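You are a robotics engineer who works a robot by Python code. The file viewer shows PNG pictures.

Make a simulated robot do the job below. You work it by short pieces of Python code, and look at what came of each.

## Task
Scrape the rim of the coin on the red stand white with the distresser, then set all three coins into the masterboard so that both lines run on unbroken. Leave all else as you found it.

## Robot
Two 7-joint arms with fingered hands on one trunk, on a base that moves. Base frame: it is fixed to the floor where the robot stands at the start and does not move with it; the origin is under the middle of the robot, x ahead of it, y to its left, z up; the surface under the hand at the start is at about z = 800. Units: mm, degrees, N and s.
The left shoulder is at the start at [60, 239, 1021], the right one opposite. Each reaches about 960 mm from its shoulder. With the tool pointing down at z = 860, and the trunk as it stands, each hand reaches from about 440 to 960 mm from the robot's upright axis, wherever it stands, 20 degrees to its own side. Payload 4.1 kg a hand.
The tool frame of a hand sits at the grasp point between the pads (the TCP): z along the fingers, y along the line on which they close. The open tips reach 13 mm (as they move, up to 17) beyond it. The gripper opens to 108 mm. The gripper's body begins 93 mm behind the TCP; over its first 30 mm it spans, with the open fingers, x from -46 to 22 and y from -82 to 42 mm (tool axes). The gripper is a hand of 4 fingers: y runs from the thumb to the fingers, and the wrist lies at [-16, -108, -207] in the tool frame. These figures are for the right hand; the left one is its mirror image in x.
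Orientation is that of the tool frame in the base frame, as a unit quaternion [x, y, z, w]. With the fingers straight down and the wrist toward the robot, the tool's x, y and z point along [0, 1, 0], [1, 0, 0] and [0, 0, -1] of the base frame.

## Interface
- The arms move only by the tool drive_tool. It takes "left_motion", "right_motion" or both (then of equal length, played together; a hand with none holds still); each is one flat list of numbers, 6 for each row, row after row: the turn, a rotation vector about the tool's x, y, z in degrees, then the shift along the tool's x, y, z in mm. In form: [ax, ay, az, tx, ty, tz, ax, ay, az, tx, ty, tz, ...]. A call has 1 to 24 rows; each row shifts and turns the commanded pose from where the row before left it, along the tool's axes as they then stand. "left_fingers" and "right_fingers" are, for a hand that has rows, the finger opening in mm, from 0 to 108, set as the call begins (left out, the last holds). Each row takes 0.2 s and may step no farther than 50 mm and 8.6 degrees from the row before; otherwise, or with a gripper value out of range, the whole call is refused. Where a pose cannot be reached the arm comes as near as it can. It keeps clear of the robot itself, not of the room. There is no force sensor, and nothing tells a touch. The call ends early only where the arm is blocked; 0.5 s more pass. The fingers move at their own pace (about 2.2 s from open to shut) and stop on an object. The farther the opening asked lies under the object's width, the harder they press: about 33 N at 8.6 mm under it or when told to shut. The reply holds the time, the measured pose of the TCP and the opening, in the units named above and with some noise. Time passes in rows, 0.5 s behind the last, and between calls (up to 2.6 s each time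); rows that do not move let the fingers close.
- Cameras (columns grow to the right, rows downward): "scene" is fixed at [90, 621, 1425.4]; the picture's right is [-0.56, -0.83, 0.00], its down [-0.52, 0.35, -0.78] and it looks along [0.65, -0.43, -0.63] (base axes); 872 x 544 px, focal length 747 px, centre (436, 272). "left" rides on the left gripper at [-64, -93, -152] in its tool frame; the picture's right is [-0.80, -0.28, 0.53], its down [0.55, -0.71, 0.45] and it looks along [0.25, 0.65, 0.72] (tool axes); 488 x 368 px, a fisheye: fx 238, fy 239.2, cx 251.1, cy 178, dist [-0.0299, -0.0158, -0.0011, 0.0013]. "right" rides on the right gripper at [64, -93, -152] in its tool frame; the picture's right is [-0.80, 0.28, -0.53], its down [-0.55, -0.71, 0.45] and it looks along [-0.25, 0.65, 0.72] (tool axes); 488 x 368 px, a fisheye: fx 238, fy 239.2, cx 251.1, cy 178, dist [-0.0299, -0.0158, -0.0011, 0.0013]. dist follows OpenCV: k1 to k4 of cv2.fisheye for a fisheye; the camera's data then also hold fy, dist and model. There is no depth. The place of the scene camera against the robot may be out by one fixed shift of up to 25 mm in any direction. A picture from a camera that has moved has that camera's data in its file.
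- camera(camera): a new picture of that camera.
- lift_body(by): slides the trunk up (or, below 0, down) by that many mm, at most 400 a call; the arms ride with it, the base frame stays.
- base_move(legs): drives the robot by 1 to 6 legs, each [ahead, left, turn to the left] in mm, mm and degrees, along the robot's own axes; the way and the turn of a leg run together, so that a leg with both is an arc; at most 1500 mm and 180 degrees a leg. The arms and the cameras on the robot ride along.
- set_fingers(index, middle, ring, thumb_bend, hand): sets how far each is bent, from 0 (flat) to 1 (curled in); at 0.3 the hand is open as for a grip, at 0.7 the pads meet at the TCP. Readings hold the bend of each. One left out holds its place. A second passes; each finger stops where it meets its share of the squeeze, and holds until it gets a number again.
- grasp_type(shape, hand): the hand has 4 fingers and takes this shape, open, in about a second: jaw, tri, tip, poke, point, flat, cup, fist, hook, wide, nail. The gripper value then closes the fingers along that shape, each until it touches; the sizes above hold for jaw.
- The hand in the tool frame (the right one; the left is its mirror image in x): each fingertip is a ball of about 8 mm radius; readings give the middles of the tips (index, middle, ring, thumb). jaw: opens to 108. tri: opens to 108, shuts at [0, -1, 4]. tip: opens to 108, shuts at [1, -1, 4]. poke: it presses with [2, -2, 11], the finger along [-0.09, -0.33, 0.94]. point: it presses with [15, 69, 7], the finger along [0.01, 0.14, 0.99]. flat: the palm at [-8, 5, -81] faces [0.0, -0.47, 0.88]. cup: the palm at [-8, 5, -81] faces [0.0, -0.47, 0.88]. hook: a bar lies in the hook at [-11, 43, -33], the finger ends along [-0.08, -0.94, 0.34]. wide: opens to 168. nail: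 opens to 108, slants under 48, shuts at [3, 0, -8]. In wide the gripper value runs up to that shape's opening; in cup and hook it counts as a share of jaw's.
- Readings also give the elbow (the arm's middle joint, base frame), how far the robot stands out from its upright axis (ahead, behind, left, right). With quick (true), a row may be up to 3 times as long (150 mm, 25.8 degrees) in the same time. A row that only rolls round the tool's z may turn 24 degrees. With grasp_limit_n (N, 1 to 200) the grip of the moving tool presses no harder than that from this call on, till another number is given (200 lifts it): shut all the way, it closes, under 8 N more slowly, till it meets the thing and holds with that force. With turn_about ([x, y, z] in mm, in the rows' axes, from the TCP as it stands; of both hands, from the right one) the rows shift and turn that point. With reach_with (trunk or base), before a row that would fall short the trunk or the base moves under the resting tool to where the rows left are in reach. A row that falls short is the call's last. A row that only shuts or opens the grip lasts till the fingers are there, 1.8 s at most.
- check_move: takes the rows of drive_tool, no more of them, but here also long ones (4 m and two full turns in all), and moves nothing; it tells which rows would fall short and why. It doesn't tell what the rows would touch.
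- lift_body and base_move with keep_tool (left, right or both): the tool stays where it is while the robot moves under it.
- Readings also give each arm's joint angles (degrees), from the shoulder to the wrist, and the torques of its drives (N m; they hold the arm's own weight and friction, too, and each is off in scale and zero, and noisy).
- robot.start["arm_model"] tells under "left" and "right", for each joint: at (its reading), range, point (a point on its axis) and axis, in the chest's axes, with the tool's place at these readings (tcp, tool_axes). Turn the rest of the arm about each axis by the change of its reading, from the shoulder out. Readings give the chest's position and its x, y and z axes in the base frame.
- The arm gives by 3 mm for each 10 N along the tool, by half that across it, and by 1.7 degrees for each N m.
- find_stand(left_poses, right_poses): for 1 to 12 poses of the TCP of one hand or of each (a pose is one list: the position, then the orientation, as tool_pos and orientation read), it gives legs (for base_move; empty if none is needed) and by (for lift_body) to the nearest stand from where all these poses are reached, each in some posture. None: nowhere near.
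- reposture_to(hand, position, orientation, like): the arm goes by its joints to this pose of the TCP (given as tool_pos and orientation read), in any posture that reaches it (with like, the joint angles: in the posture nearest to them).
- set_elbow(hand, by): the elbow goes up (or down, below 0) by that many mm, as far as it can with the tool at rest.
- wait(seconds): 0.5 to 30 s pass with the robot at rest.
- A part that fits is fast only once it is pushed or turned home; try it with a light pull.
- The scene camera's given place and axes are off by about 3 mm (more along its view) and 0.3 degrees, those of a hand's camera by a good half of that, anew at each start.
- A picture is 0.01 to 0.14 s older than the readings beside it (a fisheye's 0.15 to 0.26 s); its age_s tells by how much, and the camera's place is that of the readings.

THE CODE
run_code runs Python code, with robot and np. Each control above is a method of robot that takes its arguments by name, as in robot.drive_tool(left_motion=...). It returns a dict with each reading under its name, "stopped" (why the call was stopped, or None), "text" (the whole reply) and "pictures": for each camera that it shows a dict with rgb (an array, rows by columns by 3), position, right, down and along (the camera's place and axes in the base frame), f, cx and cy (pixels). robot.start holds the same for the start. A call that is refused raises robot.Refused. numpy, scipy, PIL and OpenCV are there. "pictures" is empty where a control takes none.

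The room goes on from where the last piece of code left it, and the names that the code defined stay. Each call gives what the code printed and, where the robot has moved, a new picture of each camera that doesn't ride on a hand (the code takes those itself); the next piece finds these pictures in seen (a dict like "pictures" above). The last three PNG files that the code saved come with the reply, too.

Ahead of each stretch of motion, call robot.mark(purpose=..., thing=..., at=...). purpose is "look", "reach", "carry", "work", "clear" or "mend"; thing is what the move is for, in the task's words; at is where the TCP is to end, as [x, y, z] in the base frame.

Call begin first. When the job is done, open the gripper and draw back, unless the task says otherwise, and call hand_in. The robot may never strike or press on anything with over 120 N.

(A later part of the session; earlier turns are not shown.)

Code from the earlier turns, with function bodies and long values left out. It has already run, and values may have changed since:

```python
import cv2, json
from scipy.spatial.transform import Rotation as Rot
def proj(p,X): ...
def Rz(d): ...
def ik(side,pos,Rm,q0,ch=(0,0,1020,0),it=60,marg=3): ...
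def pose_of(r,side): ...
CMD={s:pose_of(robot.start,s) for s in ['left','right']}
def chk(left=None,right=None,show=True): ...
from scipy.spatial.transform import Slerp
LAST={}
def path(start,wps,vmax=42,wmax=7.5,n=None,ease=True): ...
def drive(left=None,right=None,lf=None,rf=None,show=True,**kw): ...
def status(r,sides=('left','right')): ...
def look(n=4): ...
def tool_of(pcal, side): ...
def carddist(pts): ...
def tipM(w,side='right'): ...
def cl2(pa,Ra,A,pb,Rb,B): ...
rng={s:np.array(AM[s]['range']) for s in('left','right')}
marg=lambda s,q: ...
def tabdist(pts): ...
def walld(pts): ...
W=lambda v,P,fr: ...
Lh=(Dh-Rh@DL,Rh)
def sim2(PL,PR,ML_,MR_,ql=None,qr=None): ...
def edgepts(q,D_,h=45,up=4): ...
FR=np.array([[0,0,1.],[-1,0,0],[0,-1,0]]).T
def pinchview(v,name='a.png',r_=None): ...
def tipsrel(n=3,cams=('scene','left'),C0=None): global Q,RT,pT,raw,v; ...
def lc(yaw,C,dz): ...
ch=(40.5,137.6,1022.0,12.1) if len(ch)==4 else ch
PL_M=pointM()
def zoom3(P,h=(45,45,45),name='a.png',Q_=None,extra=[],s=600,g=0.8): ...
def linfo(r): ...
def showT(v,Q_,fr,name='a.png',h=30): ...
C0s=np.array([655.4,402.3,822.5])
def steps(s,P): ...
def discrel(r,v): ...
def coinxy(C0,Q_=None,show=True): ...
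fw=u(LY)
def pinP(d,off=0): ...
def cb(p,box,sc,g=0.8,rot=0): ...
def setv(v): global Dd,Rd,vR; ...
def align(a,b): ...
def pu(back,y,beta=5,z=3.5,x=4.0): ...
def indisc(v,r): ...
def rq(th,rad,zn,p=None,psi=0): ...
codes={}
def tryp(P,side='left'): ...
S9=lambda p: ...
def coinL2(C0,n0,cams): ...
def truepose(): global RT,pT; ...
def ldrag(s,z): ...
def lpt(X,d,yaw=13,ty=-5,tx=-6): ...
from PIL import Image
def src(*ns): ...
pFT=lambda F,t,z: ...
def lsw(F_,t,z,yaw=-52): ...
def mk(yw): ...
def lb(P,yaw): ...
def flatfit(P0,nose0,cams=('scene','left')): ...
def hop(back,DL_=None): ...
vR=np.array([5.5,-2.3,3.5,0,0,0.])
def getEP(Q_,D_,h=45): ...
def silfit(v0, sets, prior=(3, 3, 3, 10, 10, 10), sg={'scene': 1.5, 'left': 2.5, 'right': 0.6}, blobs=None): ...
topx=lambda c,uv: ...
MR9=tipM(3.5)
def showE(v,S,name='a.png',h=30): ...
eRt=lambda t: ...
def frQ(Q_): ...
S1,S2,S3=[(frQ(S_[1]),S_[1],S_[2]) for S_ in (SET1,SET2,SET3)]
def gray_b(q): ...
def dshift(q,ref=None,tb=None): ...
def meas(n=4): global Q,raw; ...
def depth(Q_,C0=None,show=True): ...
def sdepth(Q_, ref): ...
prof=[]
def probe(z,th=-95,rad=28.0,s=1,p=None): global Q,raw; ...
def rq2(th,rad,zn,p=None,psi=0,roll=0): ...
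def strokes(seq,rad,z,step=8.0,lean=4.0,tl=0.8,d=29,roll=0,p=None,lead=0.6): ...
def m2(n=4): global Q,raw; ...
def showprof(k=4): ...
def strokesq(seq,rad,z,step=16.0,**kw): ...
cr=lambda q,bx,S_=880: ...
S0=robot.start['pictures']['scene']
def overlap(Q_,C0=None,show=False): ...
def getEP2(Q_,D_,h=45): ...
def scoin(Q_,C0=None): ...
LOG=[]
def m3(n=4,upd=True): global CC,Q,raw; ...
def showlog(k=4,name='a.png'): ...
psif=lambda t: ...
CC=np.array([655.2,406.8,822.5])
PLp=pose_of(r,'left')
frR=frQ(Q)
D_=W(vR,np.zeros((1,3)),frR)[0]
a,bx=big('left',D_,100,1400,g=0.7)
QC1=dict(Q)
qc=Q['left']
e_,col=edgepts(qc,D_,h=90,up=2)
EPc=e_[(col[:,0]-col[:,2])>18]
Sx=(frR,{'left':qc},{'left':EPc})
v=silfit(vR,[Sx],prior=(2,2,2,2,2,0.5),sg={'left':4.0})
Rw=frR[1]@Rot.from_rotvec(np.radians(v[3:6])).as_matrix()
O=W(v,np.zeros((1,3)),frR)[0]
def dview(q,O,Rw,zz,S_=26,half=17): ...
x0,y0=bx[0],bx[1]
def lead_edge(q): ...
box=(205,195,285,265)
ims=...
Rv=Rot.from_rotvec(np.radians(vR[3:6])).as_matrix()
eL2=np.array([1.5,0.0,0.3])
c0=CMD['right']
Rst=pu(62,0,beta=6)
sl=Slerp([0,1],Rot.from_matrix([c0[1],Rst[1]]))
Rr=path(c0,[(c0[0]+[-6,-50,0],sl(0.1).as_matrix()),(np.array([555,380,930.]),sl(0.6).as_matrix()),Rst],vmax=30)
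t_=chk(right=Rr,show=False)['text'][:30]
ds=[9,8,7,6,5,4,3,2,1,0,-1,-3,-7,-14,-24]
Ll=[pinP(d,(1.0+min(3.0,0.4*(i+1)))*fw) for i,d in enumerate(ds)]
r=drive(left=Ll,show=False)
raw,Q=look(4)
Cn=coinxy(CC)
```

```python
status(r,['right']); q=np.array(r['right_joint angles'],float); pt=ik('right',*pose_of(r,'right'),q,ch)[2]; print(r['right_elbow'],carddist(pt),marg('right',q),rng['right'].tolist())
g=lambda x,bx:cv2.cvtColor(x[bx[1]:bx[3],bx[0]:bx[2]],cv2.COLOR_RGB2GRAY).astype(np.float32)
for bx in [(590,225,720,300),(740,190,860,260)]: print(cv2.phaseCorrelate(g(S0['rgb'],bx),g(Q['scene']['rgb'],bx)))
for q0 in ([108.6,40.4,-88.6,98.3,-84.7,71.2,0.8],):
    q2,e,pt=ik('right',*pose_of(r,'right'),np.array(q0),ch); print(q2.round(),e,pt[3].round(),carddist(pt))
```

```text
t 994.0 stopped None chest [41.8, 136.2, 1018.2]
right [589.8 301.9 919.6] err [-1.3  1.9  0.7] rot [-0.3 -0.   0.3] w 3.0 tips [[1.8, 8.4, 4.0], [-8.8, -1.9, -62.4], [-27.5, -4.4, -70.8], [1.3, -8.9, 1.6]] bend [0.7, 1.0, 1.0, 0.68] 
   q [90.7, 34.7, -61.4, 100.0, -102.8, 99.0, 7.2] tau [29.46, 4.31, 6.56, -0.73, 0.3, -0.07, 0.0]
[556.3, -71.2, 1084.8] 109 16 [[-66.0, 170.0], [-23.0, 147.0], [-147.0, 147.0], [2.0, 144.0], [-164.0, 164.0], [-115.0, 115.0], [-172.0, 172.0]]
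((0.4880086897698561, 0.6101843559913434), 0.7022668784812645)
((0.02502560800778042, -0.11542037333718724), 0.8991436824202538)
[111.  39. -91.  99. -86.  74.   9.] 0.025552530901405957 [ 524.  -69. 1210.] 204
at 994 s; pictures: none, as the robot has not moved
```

```python
r=robot.set_elbow(hand='right',by=110); LAST['r']=r; status(r,['right'])
c0=CMD['left']; Ll=path(c0,[(c0[0]+[-6,-12,24],c0[1]),Lh],vmax=30)
print(len(Ll),steps('left',Ll)); _=sim2(Ll[4::2]+[Ll[-1]],[CMD['right']],tipM(108,'left'),MR9); print(tryp(Ll))
```

```text
t 995.2 stopped None chest [41.8, 137.7, 1020.4]
right [588.7 300.9 919.8] err [-2.4  0.9  0.9] rot [-0.1 -0.1  0.2] w 3.0 tips [[1.8, 8.4, 4.0], [-8.8, -1.9, -62.4], [-27.5, -4.4, -70.8], [1.3, -8.9, 1.6]] bend [0.7, 1.0, 1.0, 0.68] 
   q [109.2, 39.6, -87.1, 100.1, -88.3, 77.1, 9.5] tau [27.85, 6.12, 6.96, -2.7, 0.45, 0.17, -0.02]
12 (np.float64(6.8), np.float64(17.3))
0 e 0 0 m 35 38 hh 84.6 index thumb env 32.0 frame 75.8 album card 192 tab 211 wall 97 arms 356
1 e 0 0 m 36 38 hh 75.2 index thumb env 33.4 frame 75.8 album card 192 tab 197 wall 105 arms 337
2 e 0 0 m 26 38 hh 67.1 index thumb env 36.7 frame 75.8 album card 192 tab 183 wall 99 arms 317
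3 e 0 0 m 19 38 hh 58.7 curl thumb env 49.9 table 75.8 album card 192 tab 185 wall 96 arms 298
4 e 0 0 m 18 38 hh 55.6 curl thumb env 50.2 table 75.8 album card 192 tab 183 wall 96 arms 294
every row is in reach
at 995 s; pictures: scene
```

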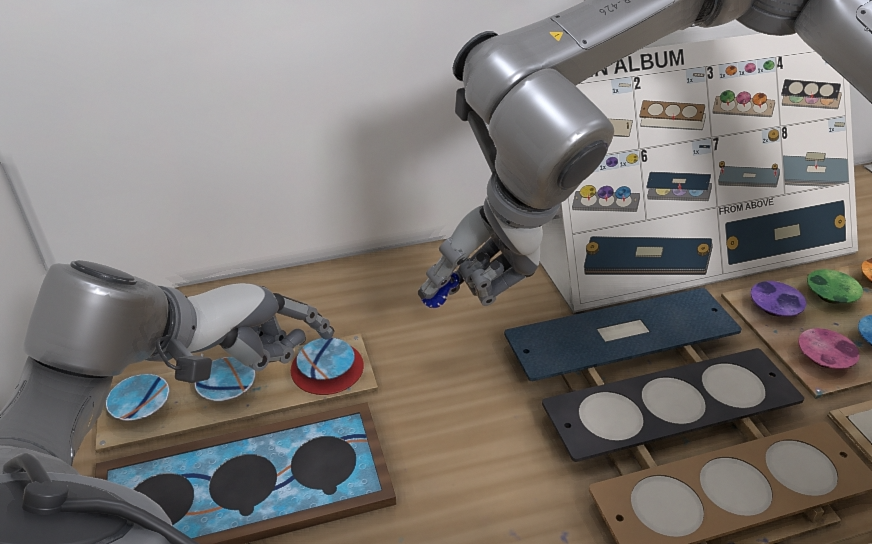

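```python
eR2=np.array([-3.0,0.9,0.8]); MRh=tipM(3.5)
r=drive(left=Ll[:5],grasp_limit_n=200,show=False)
r=robot.grasp_type(shape='tip',hand='left'); LAST['r']=r
r=drive(left=Ll[5:],right=path(CMD['right'],[pu(30,0,beta=8,z=3.5)],n=len(Ll)-5),lf=48)
Rr=[pu(22,-1,beta=11,z=3.5),pu(12,-2,beta=15,z=3.3),pu(4,-4,beta=18,z=3.3,x=5.5),pu(0,-6,beta=18,z=3.3,x=5.5),pu(0,-7,beta=18,z=3.3,x=5.5)]
print(steps('right',Rr),[cl2(Lh[0]+eL2,Lh[1],tipM(48,'left'),a+eR2,b,MRh) for a,b in Rr[2:]+[pu(0,-16,beta=18,z=3.3,x=4)]])
r=drive(right=Rr); print(discrel(r,vR))
raw,Q=look(5); frR=frQ(Q); showT(vR,Q,frR,'a.png',h=40)
pl,Rl=tool_of(Q['left'],'left'); print('disc in left',(W(vR,np.zeros((1,3)),frR)[0]-pl)@Rl,lead_edge(Q['right']))
```

```text
t 1000.2 stopped None chest [39.5, 136.3, 1019.7]
left [595.6 344.1 884.3] err [ 1.1 -2.3  2.9] rot [-0.4 -0.2  0.1] w 48.8 tips [[-0.8, 30.6, 3.8], [9.0, -4.3, -51.1], [26.5, -6.9, -58.5], [2.6, -32.9, 2.9]] bend [0.52, 0.93, 0.95, 0.51] 
   q [64.9, 74.5, -80.7, 126.4, 6.1, -17.8, 125.2] tau [18.53, 9.26, 10.96, 0.94, -0.53, 0.16, 0.08]
right [592.2 322.4 897.8] err [-3.7 -0.5  0.5] rot [-0.2  0.3  0.6] w 3.0 tips [[1.8, 8.4, 4.0], [-8.8, -1.9, -62.4], [-27.5, -4.4, -70.8], [1.3, -8.9, 1.6]] bend [0.7, 1.0, 1.0, 0.68] 
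   q [108.1, 35.6, -88.1, 97.6, -91.1, 76.0, 12.3] tau [28.55, 5.34, 6.47, -2.49, 0.35, 0.05, -0.07]
(np.float64(4.0), np.float64(10.0)) [(np.float64(5.1), 'curl', 'thumb'), (np.float64(3.0), 'curl', 'thumb'), (np.float64(3.4), 'curl', 'thumb'), (np.float64(4.5), 'thumb', 'thumb')]
t 1001.7 stopped None chest [39.5, 136.6, 1019.7]
right [592.  346.8 875.6] err [-2.9  1.3  1.2] rot [0.  0.3 0.3] w 3.0 tips [[1.8, 8.4, 4.0], [-8.8, -1.9, -62.4], [-27.5, -4.4, -70.8], [1.3, -8.9, 1.6]] bend [0.7, 1.0, 1.0, 0.68] 
   q [109.4, 28.9, -90.9, 97.9, -99.4, 76.5, 28.6] tau [27.22, 6.9, 6.4, -2.36, 0.19, 0.15, -0.07]
[ 9.1 -7.1  3. ]
disc in left [ 7.6 -8.2  3.3] 231.65
at 1002 s; pictures: scene, a.png
```

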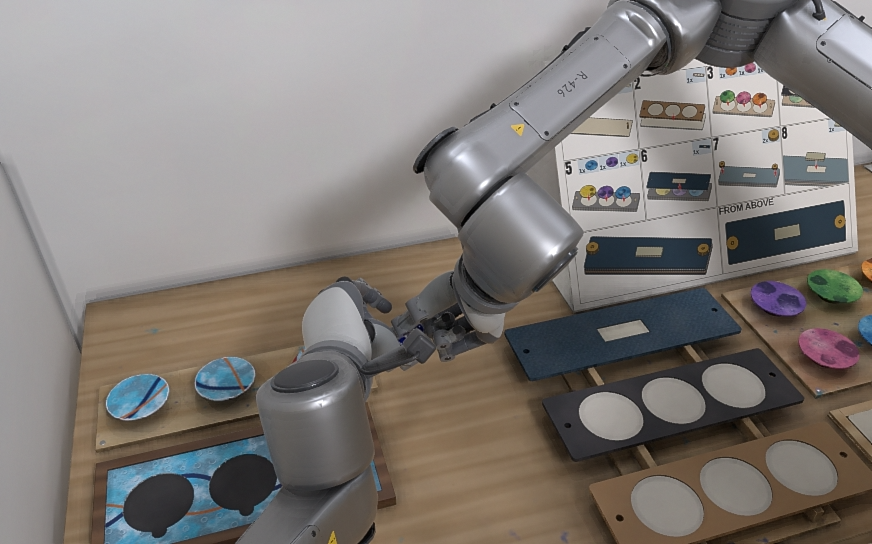

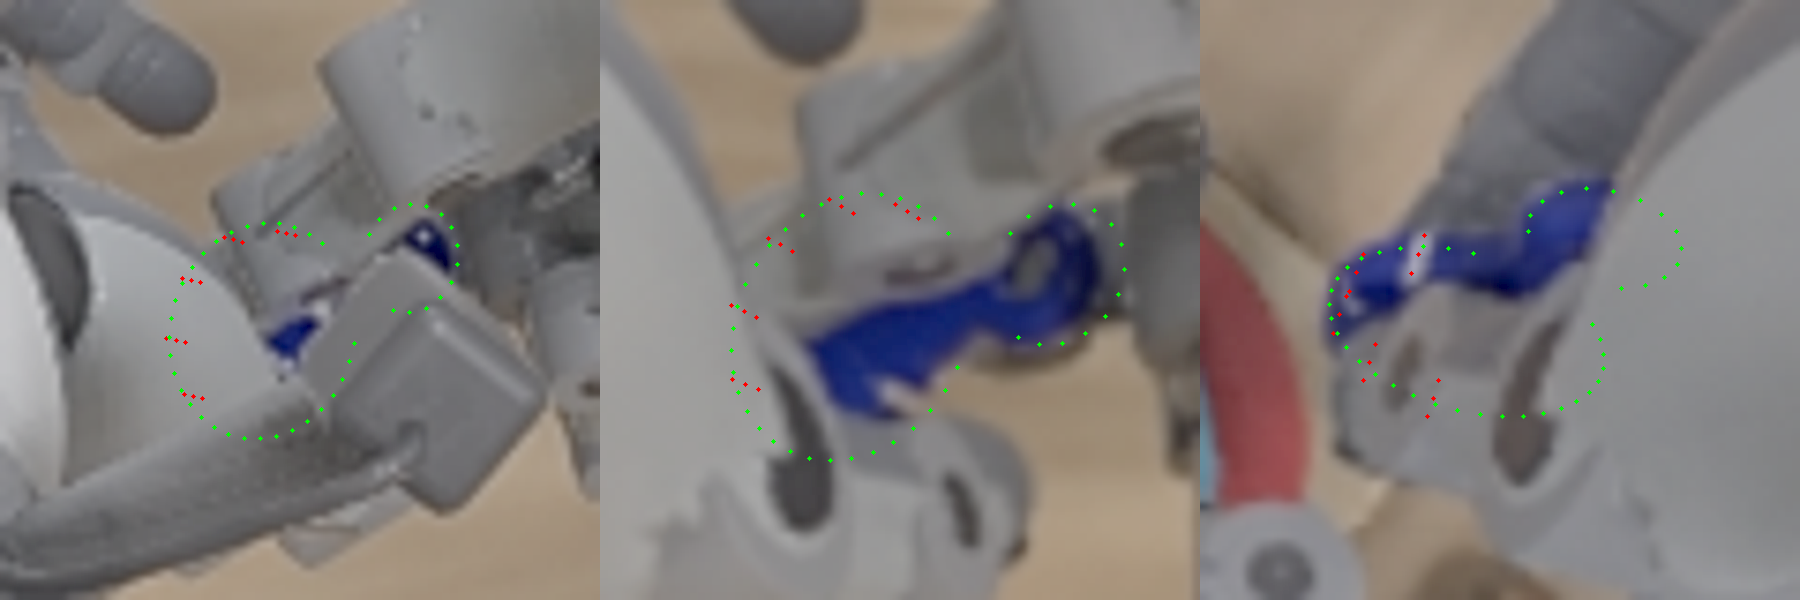

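```python
def lead2(q):
    a=cv2.resize(np.asarray(q['rgb'],np.float32)[205:240,210:250],None,fx=8,fy=8,interpolation=cv2.INTER_CUBIC); b=(a[...,2]-np.maximum(a[...,0],a[...,1]))/(a[...,2]+15)
    xs=[np.argmax(b[y]>0.3)/8+210 for y in range(90,170,4) if (b[y]>0.3).any()]; return round(float(np.sort(xs)[:5].mean()),2)
print([lead2(x['right']) for x in (S1[1],S2[1],QC1,Q)])
pp_=lambda s:pu(0,-7-s*0.965,beta=18,z=3.3,x=5.5-s*0.26)
r=drive(right=[pp_(s) for s in (1,2,3,4.5,6,7.5)],grasp_limit_n=2.5,show=False); print(r['left_fingertips'][3],r['right_fingertips'][0],r['right_fingertips'][3])
raw,Q=look(3); print(lead2(Q['right']))
a=cb(Q['left'],(215,185,325,300),8,g=0.7); b=cb(Q['right'],(195,185,305,300),8,g=0.7)
Image.fromarray(np.hstack([a,b])).save('a.png')
```

```text
[225.07, 224.65, 229.1, 229.43]
[2.9, -33.7, 3.3] [1.1, 8.7, 3.8] [-0.9, -12.0, 4.5]
228.62
at 1003 s; pictures: scene, a.png
```

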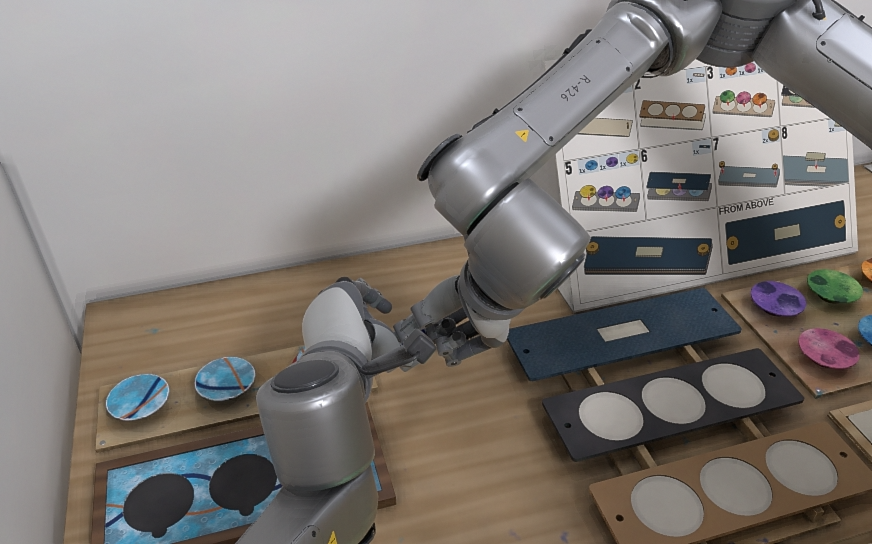

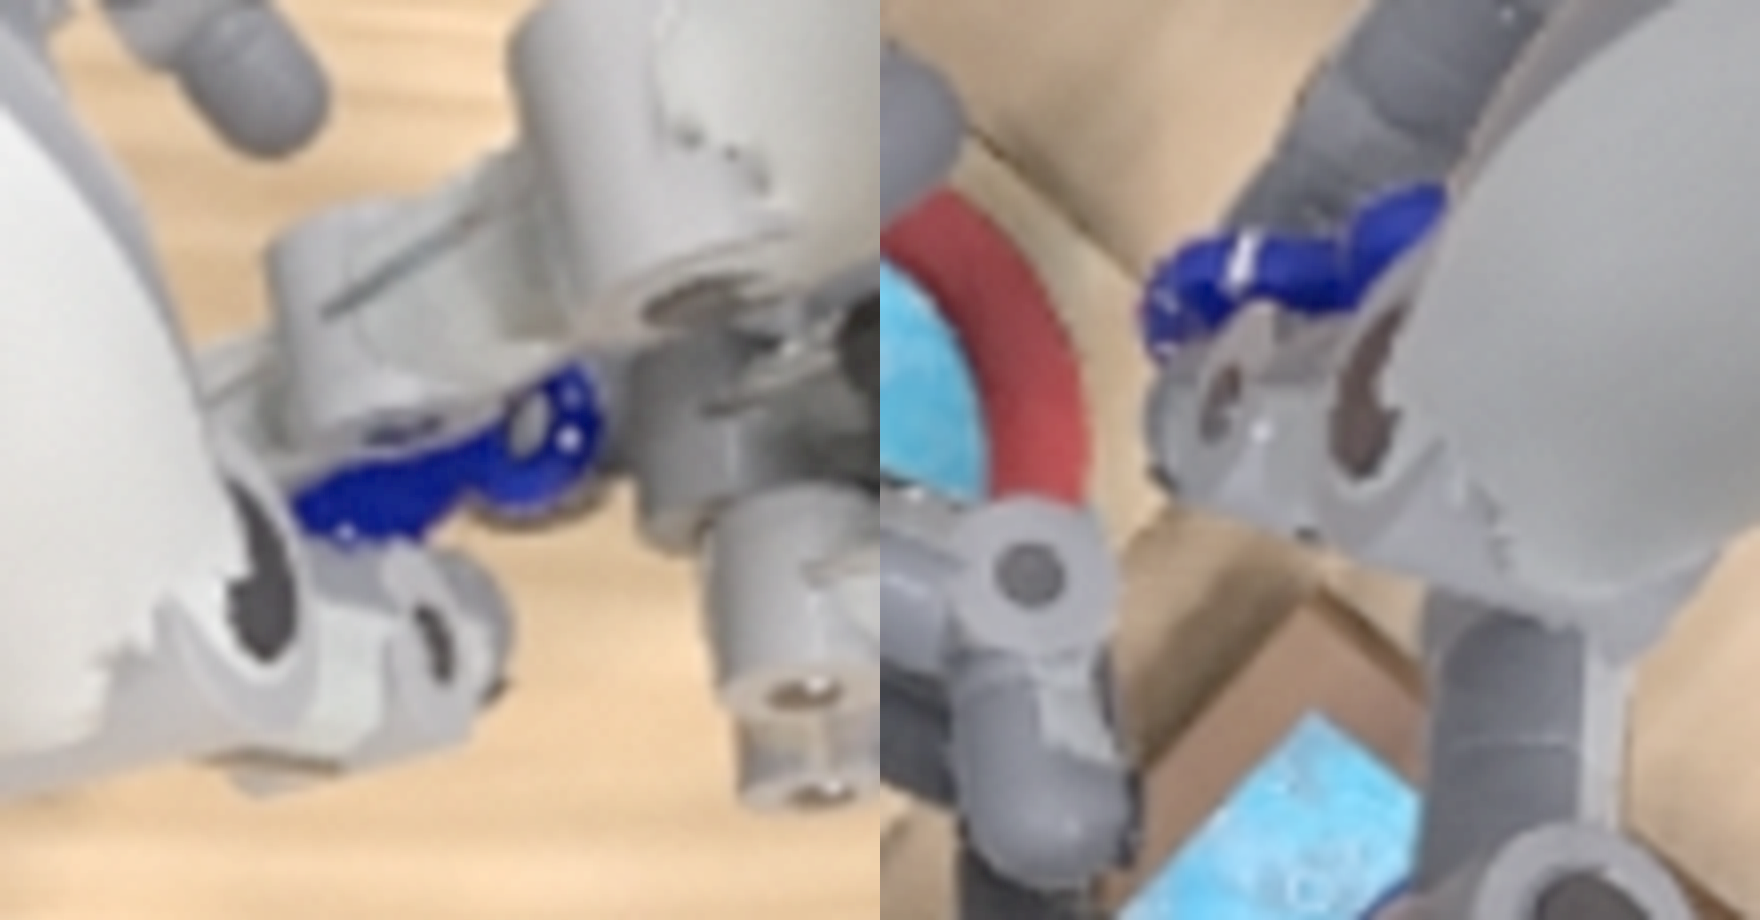

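```python
s=7.5
for k in range(4):
    le=lead2(Q['right'])
    if le<222.3: break
    ds=min(3.0,max(1.0,(le-221.3)/1.3)); r=drive(right=[pp_(s+ds/2),pp_(s+ds)],show=False); s+=ds
    raw,Q=look(2); print(s,lead2(Q['right']),r['left_fingertips'][3],r['right_fingertips'][0],r['right_fingertips'][3])
a=cb(Q['left'],(215,185,325,300),8,g=0.7); b=cb(Q['right'],(195,185,305,300),8,g=0.7)
Image.fromarray(np.hstack([a,b])).save('a.png')
```

```text
10.5 224.32 [3.4, -32.4, 3.1] [1.1, 8.7, 3.8] [0.7, -11.2, 2.9]
12.82307692307691 223.32 [3.0, -33.3, 2.9] [1.1, 8.7, 3.8] [0.7, -11.2, 2.9]
14.376923076923049 218.95 [3.3, -31.9, 2.8] [1.1, 8.7, 3.8] [0.7, -10.1, 3.2]
at 1006 s; pictures: scene, a.png
```

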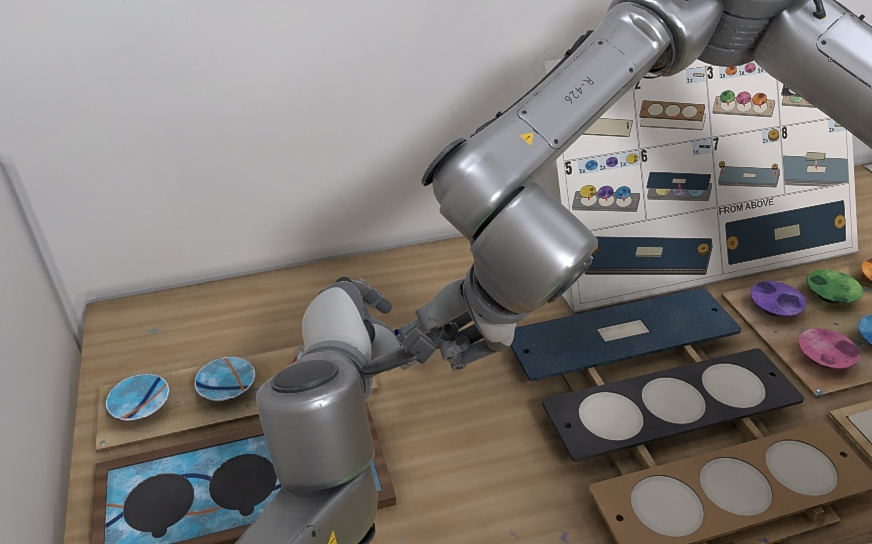

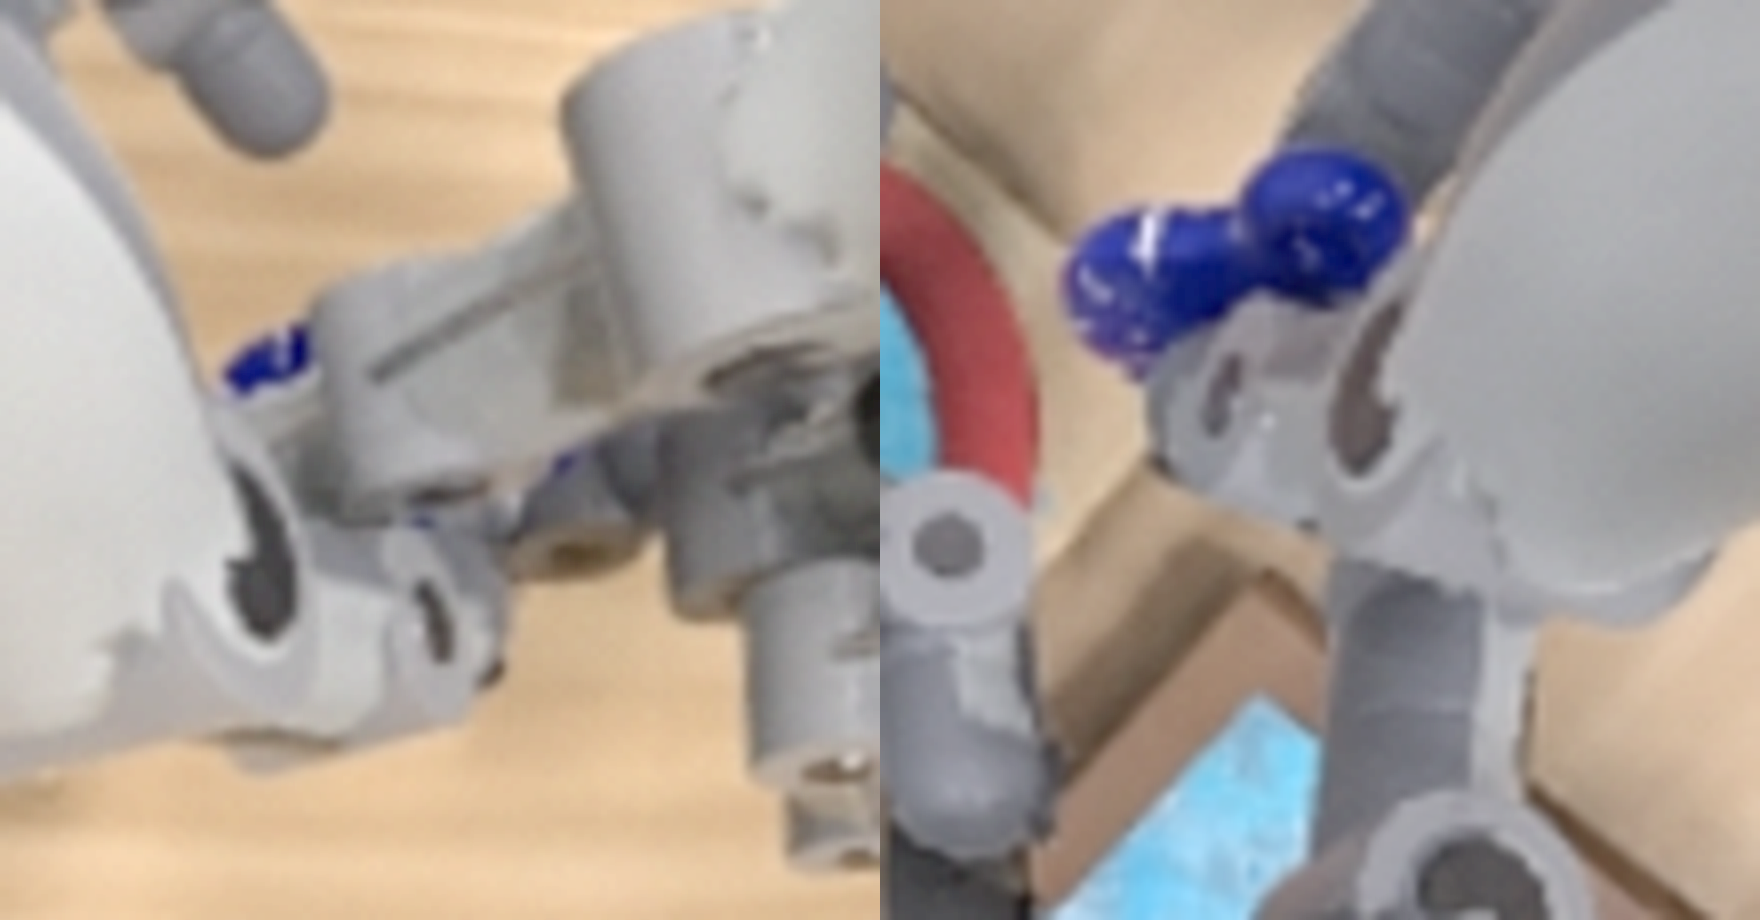

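```python
Rr=[pp_(s-0.5),pp_(s-3),pu(2,-13,beta=18,z=3.3,x=3.5)]
r=drive(right=Rr,grasp_limit_n=12,show=False); print(r['right_fingertips'])
Rr=[pu(8,-10,beta=17,z=3.3),pu(16,-8,beta=15,z=3.3),pu(25,-7,beta=12,z=3.3),pu(33,-7,beta=10,z=3.3),pu(35,-7,beta=10,z=3.3)]
r=drive(right=Rr,grasp_limit_n=31)
raw,Q=look(8); frR=frQ(Q); print(lead2(Q['right']))
v0=vR+np.array([4.2,-7,0,0,0,0]); D_=W(v0,np.zeros((1,3)),frR)[0]
S5=(frR,dict(Q),getEP(Q,D_)); v=silfit(v0,[S5],prior=(3,3,1.5,8,8,8)); print(indisc(v,r)); showE(v,S5); vN5=v.copy()
```

```text
[[0.8, 6.8, 4.5], [-8.8, -1.8, -63.0], [-26.7, -5.4, -71.6], [0.7, -10.1, 3.2]]
t 1008.7 stopped None chest [40.8, 137.4, 1015.4]
right [584.7 320.6 899.5] err [-3.4  1.2  0.7] rot [-0.2 -0.1  0.4] w 1.8 tips [[1.3, 8.6, 4.1], [-8.8, -1.8, -63.0], [-26.7, -5.4, -71.6], [0.5, -8.0, 1.2]] bend [0.7, 1.0, 1.0, 0.69] 
   q [109.9, 35.5, -89.0, 99.9, -91.9, 76.1, 16.7] tau [28.58, 5.74, 6.31, -2.35, 0.27, 0.01, -0.04]
218.75
[ 7.5 -5.4  0.6  0.1 -4.4  4.6  0.3  0.8 -1.2 -0.4 -0.1 -0. ] sd [1.2 0.5 0.8 1.6 1.2 0.7] rms 1.05 [((0, 'scene'), 39), ((0, 'left'), 21), ((0, 'right'), 38)]
[[-3.8  4.3 -9. ]
 [-5.3  5.3  7.8]]
at 1009 s; pictures: scene, a.png
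```

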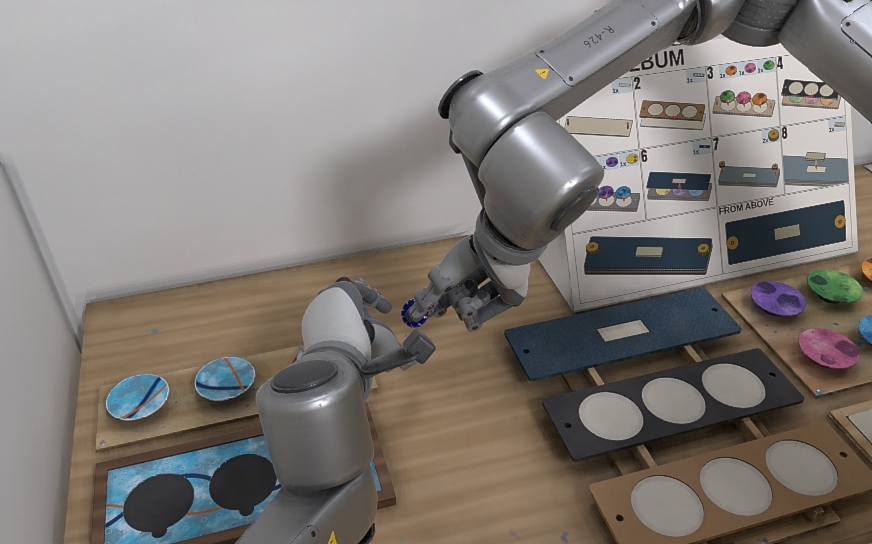

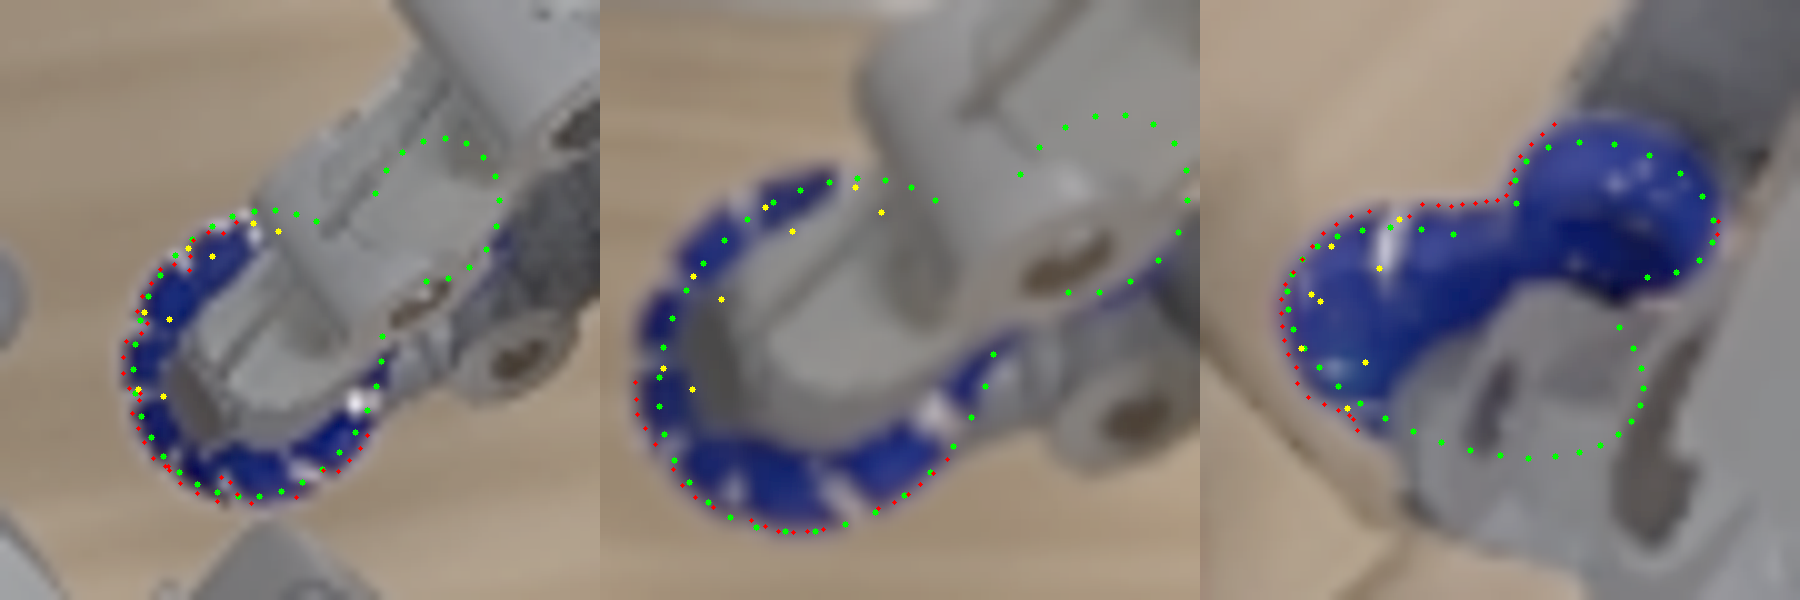

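```python
setv(vN5); MR9=tipM(3.0); CC=np.array([655.2,402.9,822.5]); YW=-38; Cg=CC.copy()
Rw_=rq(-85,108,852)
Rr=path(CMD['right'],[pu(62,-2,beta=6),Rw_],vmax=30)
Ll=[CMD['left']]*3+path(CMD['left'],[lc(YW,Cg,36)],n=max(len(Rr)-3,8))
print(len(Rr),len(Ll),steps('left',Ll),steps('right',Rr)); ql_,qr_=sim2(Ll[::2]+[Ll[-1]],Rr[::2]+[Rr[-1]],tipM(75,'left'),MR9)
print(min(cl2(*lc(y,Cg,0),tipM(78,'left'),*Rw_,MR9)[0] for y in range(-160,-38,10)))
for y in range(-38,-159,-20): ql_,e,pt=ik('left',*lc(y,Cg,0),ql_,ch)
ths=[-100,-90,-80,-70,-60,-50]
_=sim2([lc(-158,Cg,0)]*6,[rq(t,29,822.5) for t in ths],tipM(62,'left'),MR9,ql_,qr_)
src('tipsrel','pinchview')
```

```text
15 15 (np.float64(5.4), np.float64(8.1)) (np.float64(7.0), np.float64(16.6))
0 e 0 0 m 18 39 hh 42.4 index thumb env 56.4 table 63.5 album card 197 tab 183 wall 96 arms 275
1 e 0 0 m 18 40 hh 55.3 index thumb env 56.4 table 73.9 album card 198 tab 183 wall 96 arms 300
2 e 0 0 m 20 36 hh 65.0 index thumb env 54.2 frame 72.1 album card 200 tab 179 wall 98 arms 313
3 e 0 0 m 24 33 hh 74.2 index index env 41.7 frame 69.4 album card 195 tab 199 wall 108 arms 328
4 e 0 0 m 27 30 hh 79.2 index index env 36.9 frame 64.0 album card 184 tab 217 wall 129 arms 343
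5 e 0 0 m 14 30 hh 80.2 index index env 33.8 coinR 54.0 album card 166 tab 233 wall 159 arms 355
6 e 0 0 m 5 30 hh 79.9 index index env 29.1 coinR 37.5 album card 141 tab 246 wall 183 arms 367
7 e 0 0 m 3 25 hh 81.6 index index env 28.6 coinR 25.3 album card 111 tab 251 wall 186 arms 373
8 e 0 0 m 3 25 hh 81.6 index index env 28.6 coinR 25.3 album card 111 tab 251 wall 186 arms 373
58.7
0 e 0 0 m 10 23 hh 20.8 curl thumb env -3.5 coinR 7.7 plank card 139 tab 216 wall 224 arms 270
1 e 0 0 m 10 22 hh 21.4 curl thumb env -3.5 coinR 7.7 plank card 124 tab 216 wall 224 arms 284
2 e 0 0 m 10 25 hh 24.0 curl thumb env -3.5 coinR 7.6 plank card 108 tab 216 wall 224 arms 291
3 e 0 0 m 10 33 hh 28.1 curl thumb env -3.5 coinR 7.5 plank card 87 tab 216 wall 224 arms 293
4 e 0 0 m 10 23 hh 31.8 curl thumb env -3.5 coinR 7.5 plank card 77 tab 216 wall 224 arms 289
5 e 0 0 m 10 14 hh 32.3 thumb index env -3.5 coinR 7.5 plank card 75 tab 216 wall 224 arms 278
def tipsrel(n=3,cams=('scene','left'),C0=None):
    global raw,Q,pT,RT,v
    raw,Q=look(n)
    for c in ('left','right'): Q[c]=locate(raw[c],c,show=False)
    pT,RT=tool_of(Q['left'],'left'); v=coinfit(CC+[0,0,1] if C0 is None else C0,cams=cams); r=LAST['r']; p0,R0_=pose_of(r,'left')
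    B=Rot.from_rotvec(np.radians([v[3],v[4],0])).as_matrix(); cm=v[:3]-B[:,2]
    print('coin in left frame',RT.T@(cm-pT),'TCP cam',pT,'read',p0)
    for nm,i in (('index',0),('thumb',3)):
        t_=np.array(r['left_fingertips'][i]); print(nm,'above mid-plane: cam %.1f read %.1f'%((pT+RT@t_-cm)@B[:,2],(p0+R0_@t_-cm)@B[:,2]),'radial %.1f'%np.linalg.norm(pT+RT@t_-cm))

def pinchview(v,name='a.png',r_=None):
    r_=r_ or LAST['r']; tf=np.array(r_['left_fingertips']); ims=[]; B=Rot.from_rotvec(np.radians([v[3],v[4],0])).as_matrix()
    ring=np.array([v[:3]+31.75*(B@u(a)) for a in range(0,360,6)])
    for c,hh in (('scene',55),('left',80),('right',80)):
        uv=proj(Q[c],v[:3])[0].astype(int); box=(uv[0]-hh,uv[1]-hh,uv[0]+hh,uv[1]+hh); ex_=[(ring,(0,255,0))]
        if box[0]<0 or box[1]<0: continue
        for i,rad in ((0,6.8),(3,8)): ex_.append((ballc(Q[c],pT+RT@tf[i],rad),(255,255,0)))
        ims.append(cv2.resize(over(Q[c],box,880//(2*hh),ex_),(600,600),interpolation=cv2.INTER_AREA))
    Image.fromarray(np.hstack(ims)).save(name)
at 1009 s; pictures: none, as the robot has not moved
```

```python
Ld=[lc(YW,Cg,dz) for dz in (30,23,15,9,4,1,-0.8)]
t1=tryp(Ll+Ld+[lc(YW-a,Cg,2) for a in np.arange(7.5,121,7.5)]); t2=tryp(Rr,'right'); print(t1,t2)
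if 'every' in t1 and 'every' in t2:
    robot.mark(purpose='reach',thing='coin on the red stand',at=Ld[-1][0].round().tolist())
    r=drive(left=Ll,right=Rr,lf=75,show=False)
    r=drive(left=Ld,grasp_limit_n=4)
    tipsrel(4,('scene','left','right')); pinchview(v)
```

```text
every row is in reach every row is in reach
t 1014.9 stopped None chest [41.0, 136.6, 1015.4]
left [653.8 398.3 825.1] err [-0.3 -2.5 -0.2] rot [-0.2 -0.2  0.2] w 73.3 tips [[-0.1, 45.2, 4.0], [9.0, -4.3, -51.1], [26.5, -6.9, -58.5], [5.5, -44.7, 3.4]] bend [0.42, 0.93, 0.95, 0.42] 
   q [118.8, 54.1, -142.9, 106.0, 20.5, 5.4, 95.4] tau [23.54, 3.76, 8.64, -3.71, 0.37, -0.12, 0.08]
coin top centre [654.9 403.2 823.3] tilt [ 1.3 -0.9] n [65, 77] med 0.15
coin in left frame [ 4.2 -2.3  3.2] TCP cam [654.1 398.5 825.6] read [653.8 398.3 825.1]
index above mid-plane: cam 0.7 read 0.3 radial 47.7
thumb above mid-plane: cam -1.4 read -2.0 radial 42.4
at 1015 s; pictures: scene, a.png
```

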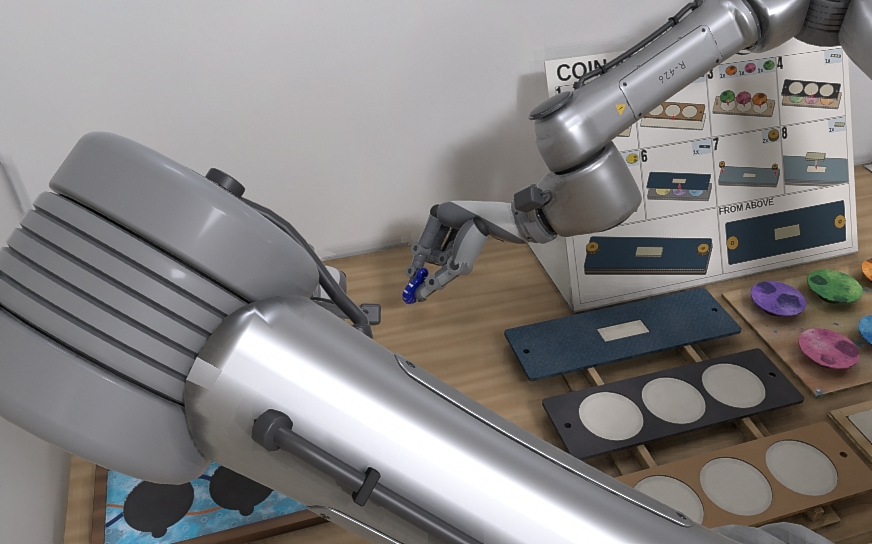

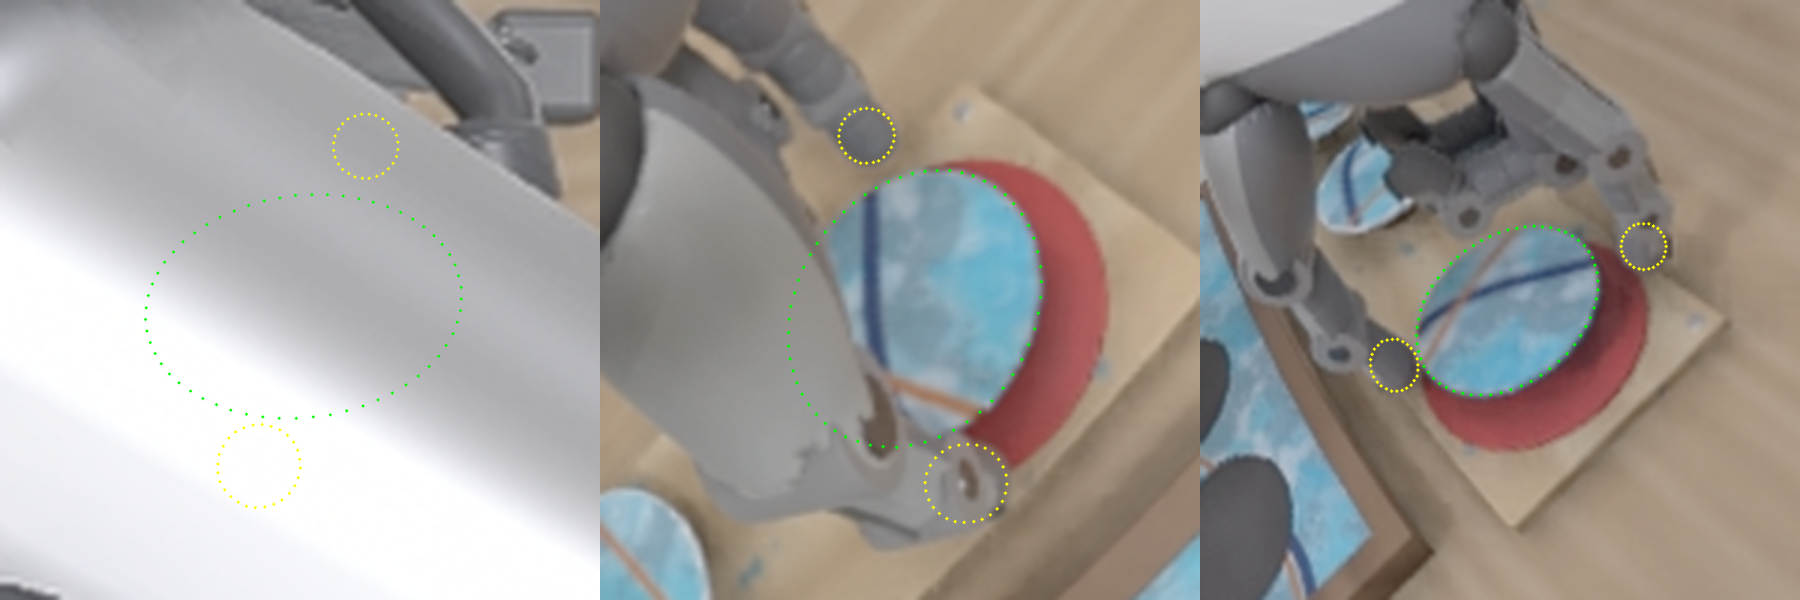

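```python
pL,RL=CMD['left']; g_=(pL+RL@np.array([2.2,-1.4,-0.5]),RL)
r=drive(left=[g_],show=False)
r=drive(left=[g_]*6,lf=55,grasp_limit_n=4)
tipsrel(3,('left','right'),C0=Cg+[0,0,1]); pinchview(v)
```

```text
t 1017.9 stopped None chest [40.9, 136.6, 1015.4]
left [655.4 400.9 826. ] err [ 1.  -2.5  0.2] rot [-0.3 -0.4  0.2] w 61.9 tips [[-1.1, 35.4, 4.6], [8.8, -3.4, -60.4], [26.8, -6.2, -67.1], [4.0, -39.1, 2.9]] bend [0.48, 0.98, 1.0, 0.45] 
   q [118.8, 54.1, -143.1, 105.8, 20.6, 5.7, 95.3] tau [22.87, 3.24, 9.1, -4.14, 0.49, -0.11, 0.16]
coin top centre [655.8 402.2 822.9] tilt [ 0.7 -1.1] n [64, 77] med 0.2
coin in left frame [ 2.  -0.5  3.8] TCP cam [654.9 400.3 825.8] read [655.4 400.9 826. ]
index above mid-plane: cam 0.1 read 0.4 radial 36.0
thumb above mid-plane: cam 0.0 read 0.2 radial 38.7
at 1018 s; pictures: scene, a.png
```

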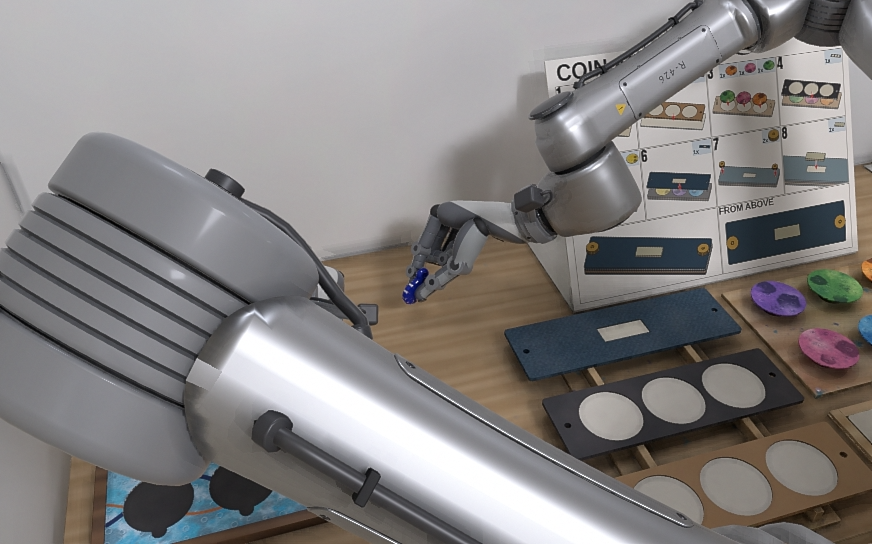

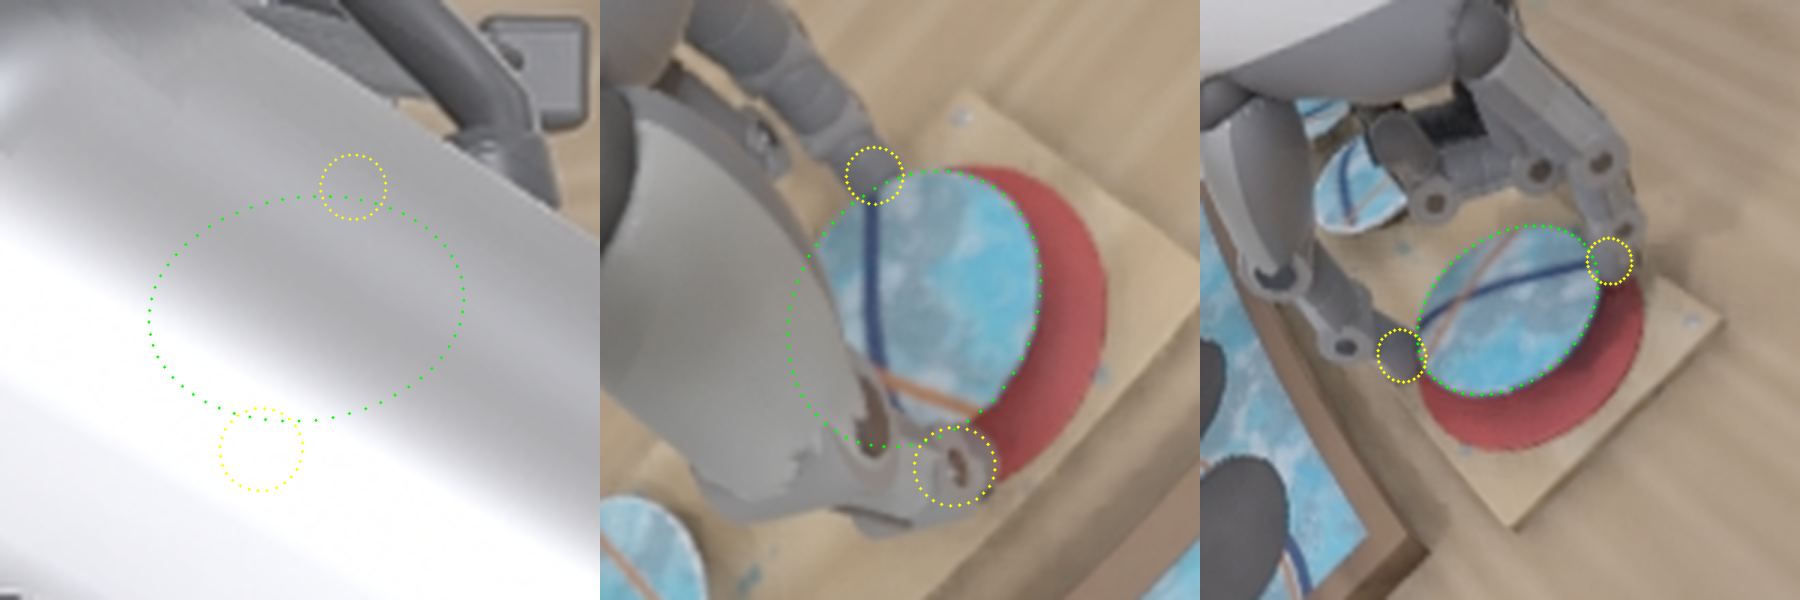

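```python
pL,RL=CMD['left']; cL=np.array([2.0,-0.5,3.8]); Cc0=pL+RL@cL; Ct=np.array([C0s[0]-0.6,C0s[1]+0.3,Cc0[2]])
def lt(a,f,dz): Rm=Rz(a)@RL; return (Cc0+(Ct-Cc0)*f+[0,0,dz]-Rm@cL,Rm)
angs=np.cumsum([2,5]+[7.6]*14+[4.6,2]); 
Ll=[lt(0,0,1.5),lt(0,0.1,3.0)]+[lt(-a,min(1,0.1+a/35),3.5) for a in angs]
t1=tryp(Ll); print(t1)
q=np.array(r['left_joint angles'],float)
for p_ in Ll[::3]+[Ll[-1]]: q,e,pt=ik('left',*p_,q,ch); print(q.round(),round(e),walld(pt),tabdist(pt),pt[3].round())
if 'every' in t1:
    robot.mark(purpose='work',thing='coin on the red stand, turned to bring fresh rim to the distresser',at=Ll[-1][0].round().tolist())
    r=drive(left=Ll)
    tipsrel(4,('left','right'),C0=np.r_[C0s[:2],826]); pinchview(v)
```

```text
every row is in reach
[ 117.   54. -143.  105.   21.    6.   95.] 0 184 217 [ 330.  602. 1236.]
[ 117.   54. -143.  102.   19.   13.   91.] 0 179 219 [ 332.  602. 1233.]
[ 113.   51. -142.   90.   13.   35.   79.] 0 168 219 [ 350.  596. 1214.]
[ 110.   46. -140.   77.    8.   56.   67.] 0 168 219 [ 376.  578. 1190.]
[ 106.   40. -139.   63.    2.   75.   54.] 0 179 219 [ 404.  549. 1163.]
[ 104.   33. -139.   50.   -4.   92.   38.] 0 197 219 [ 428.  514. 1137.]
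[ 103.   27. -140.   42.  -11.  103.   22.] 0 225 219 [ 442.  483. 1121.]
[ 103.   26. -140.   41.  -12.  103.   21.] 0 229 219 [ 443.  480. 1121.]
t 1023.1 stopped None chest [43.1, 136.9, 1018.1]
left [655.2 402.8 831.8] err [ 1.5 -1.5  2.5] rot [-0.2 -0.2  0. ] w 61.9 tips [[-1.1, 35.4, 4.6], [8.8, -3.4, -60.4], [26.8, -6.2, -67.1], [4.0, -39.1, 2.9]] bend [0.48, 0.98, 1.0, 0.45] 
   q [99.7, 29.7, -124.4, 40.7, -24.7, 105.5, 26.7] tau [28.48, 9.4, 6.65, -4.89, 1.43, 0.64, 0.19]
coin top centre [656.5 400.3 827.3] tilt [ 3.1 -0.9] n [57, 56] med 0.19
coin in left frame [ 1.7 -1.   4.2] TCP cam [655.  401.6 830.5] read [655.2 402.8 831.8]
index above mid-plane: cam 1.5 read 2.7 radial 36.6
thumb above mid-plane: cam -0.7 read 0.5 radial 38.1
at 1023 s; pictures: scene, a.png
```

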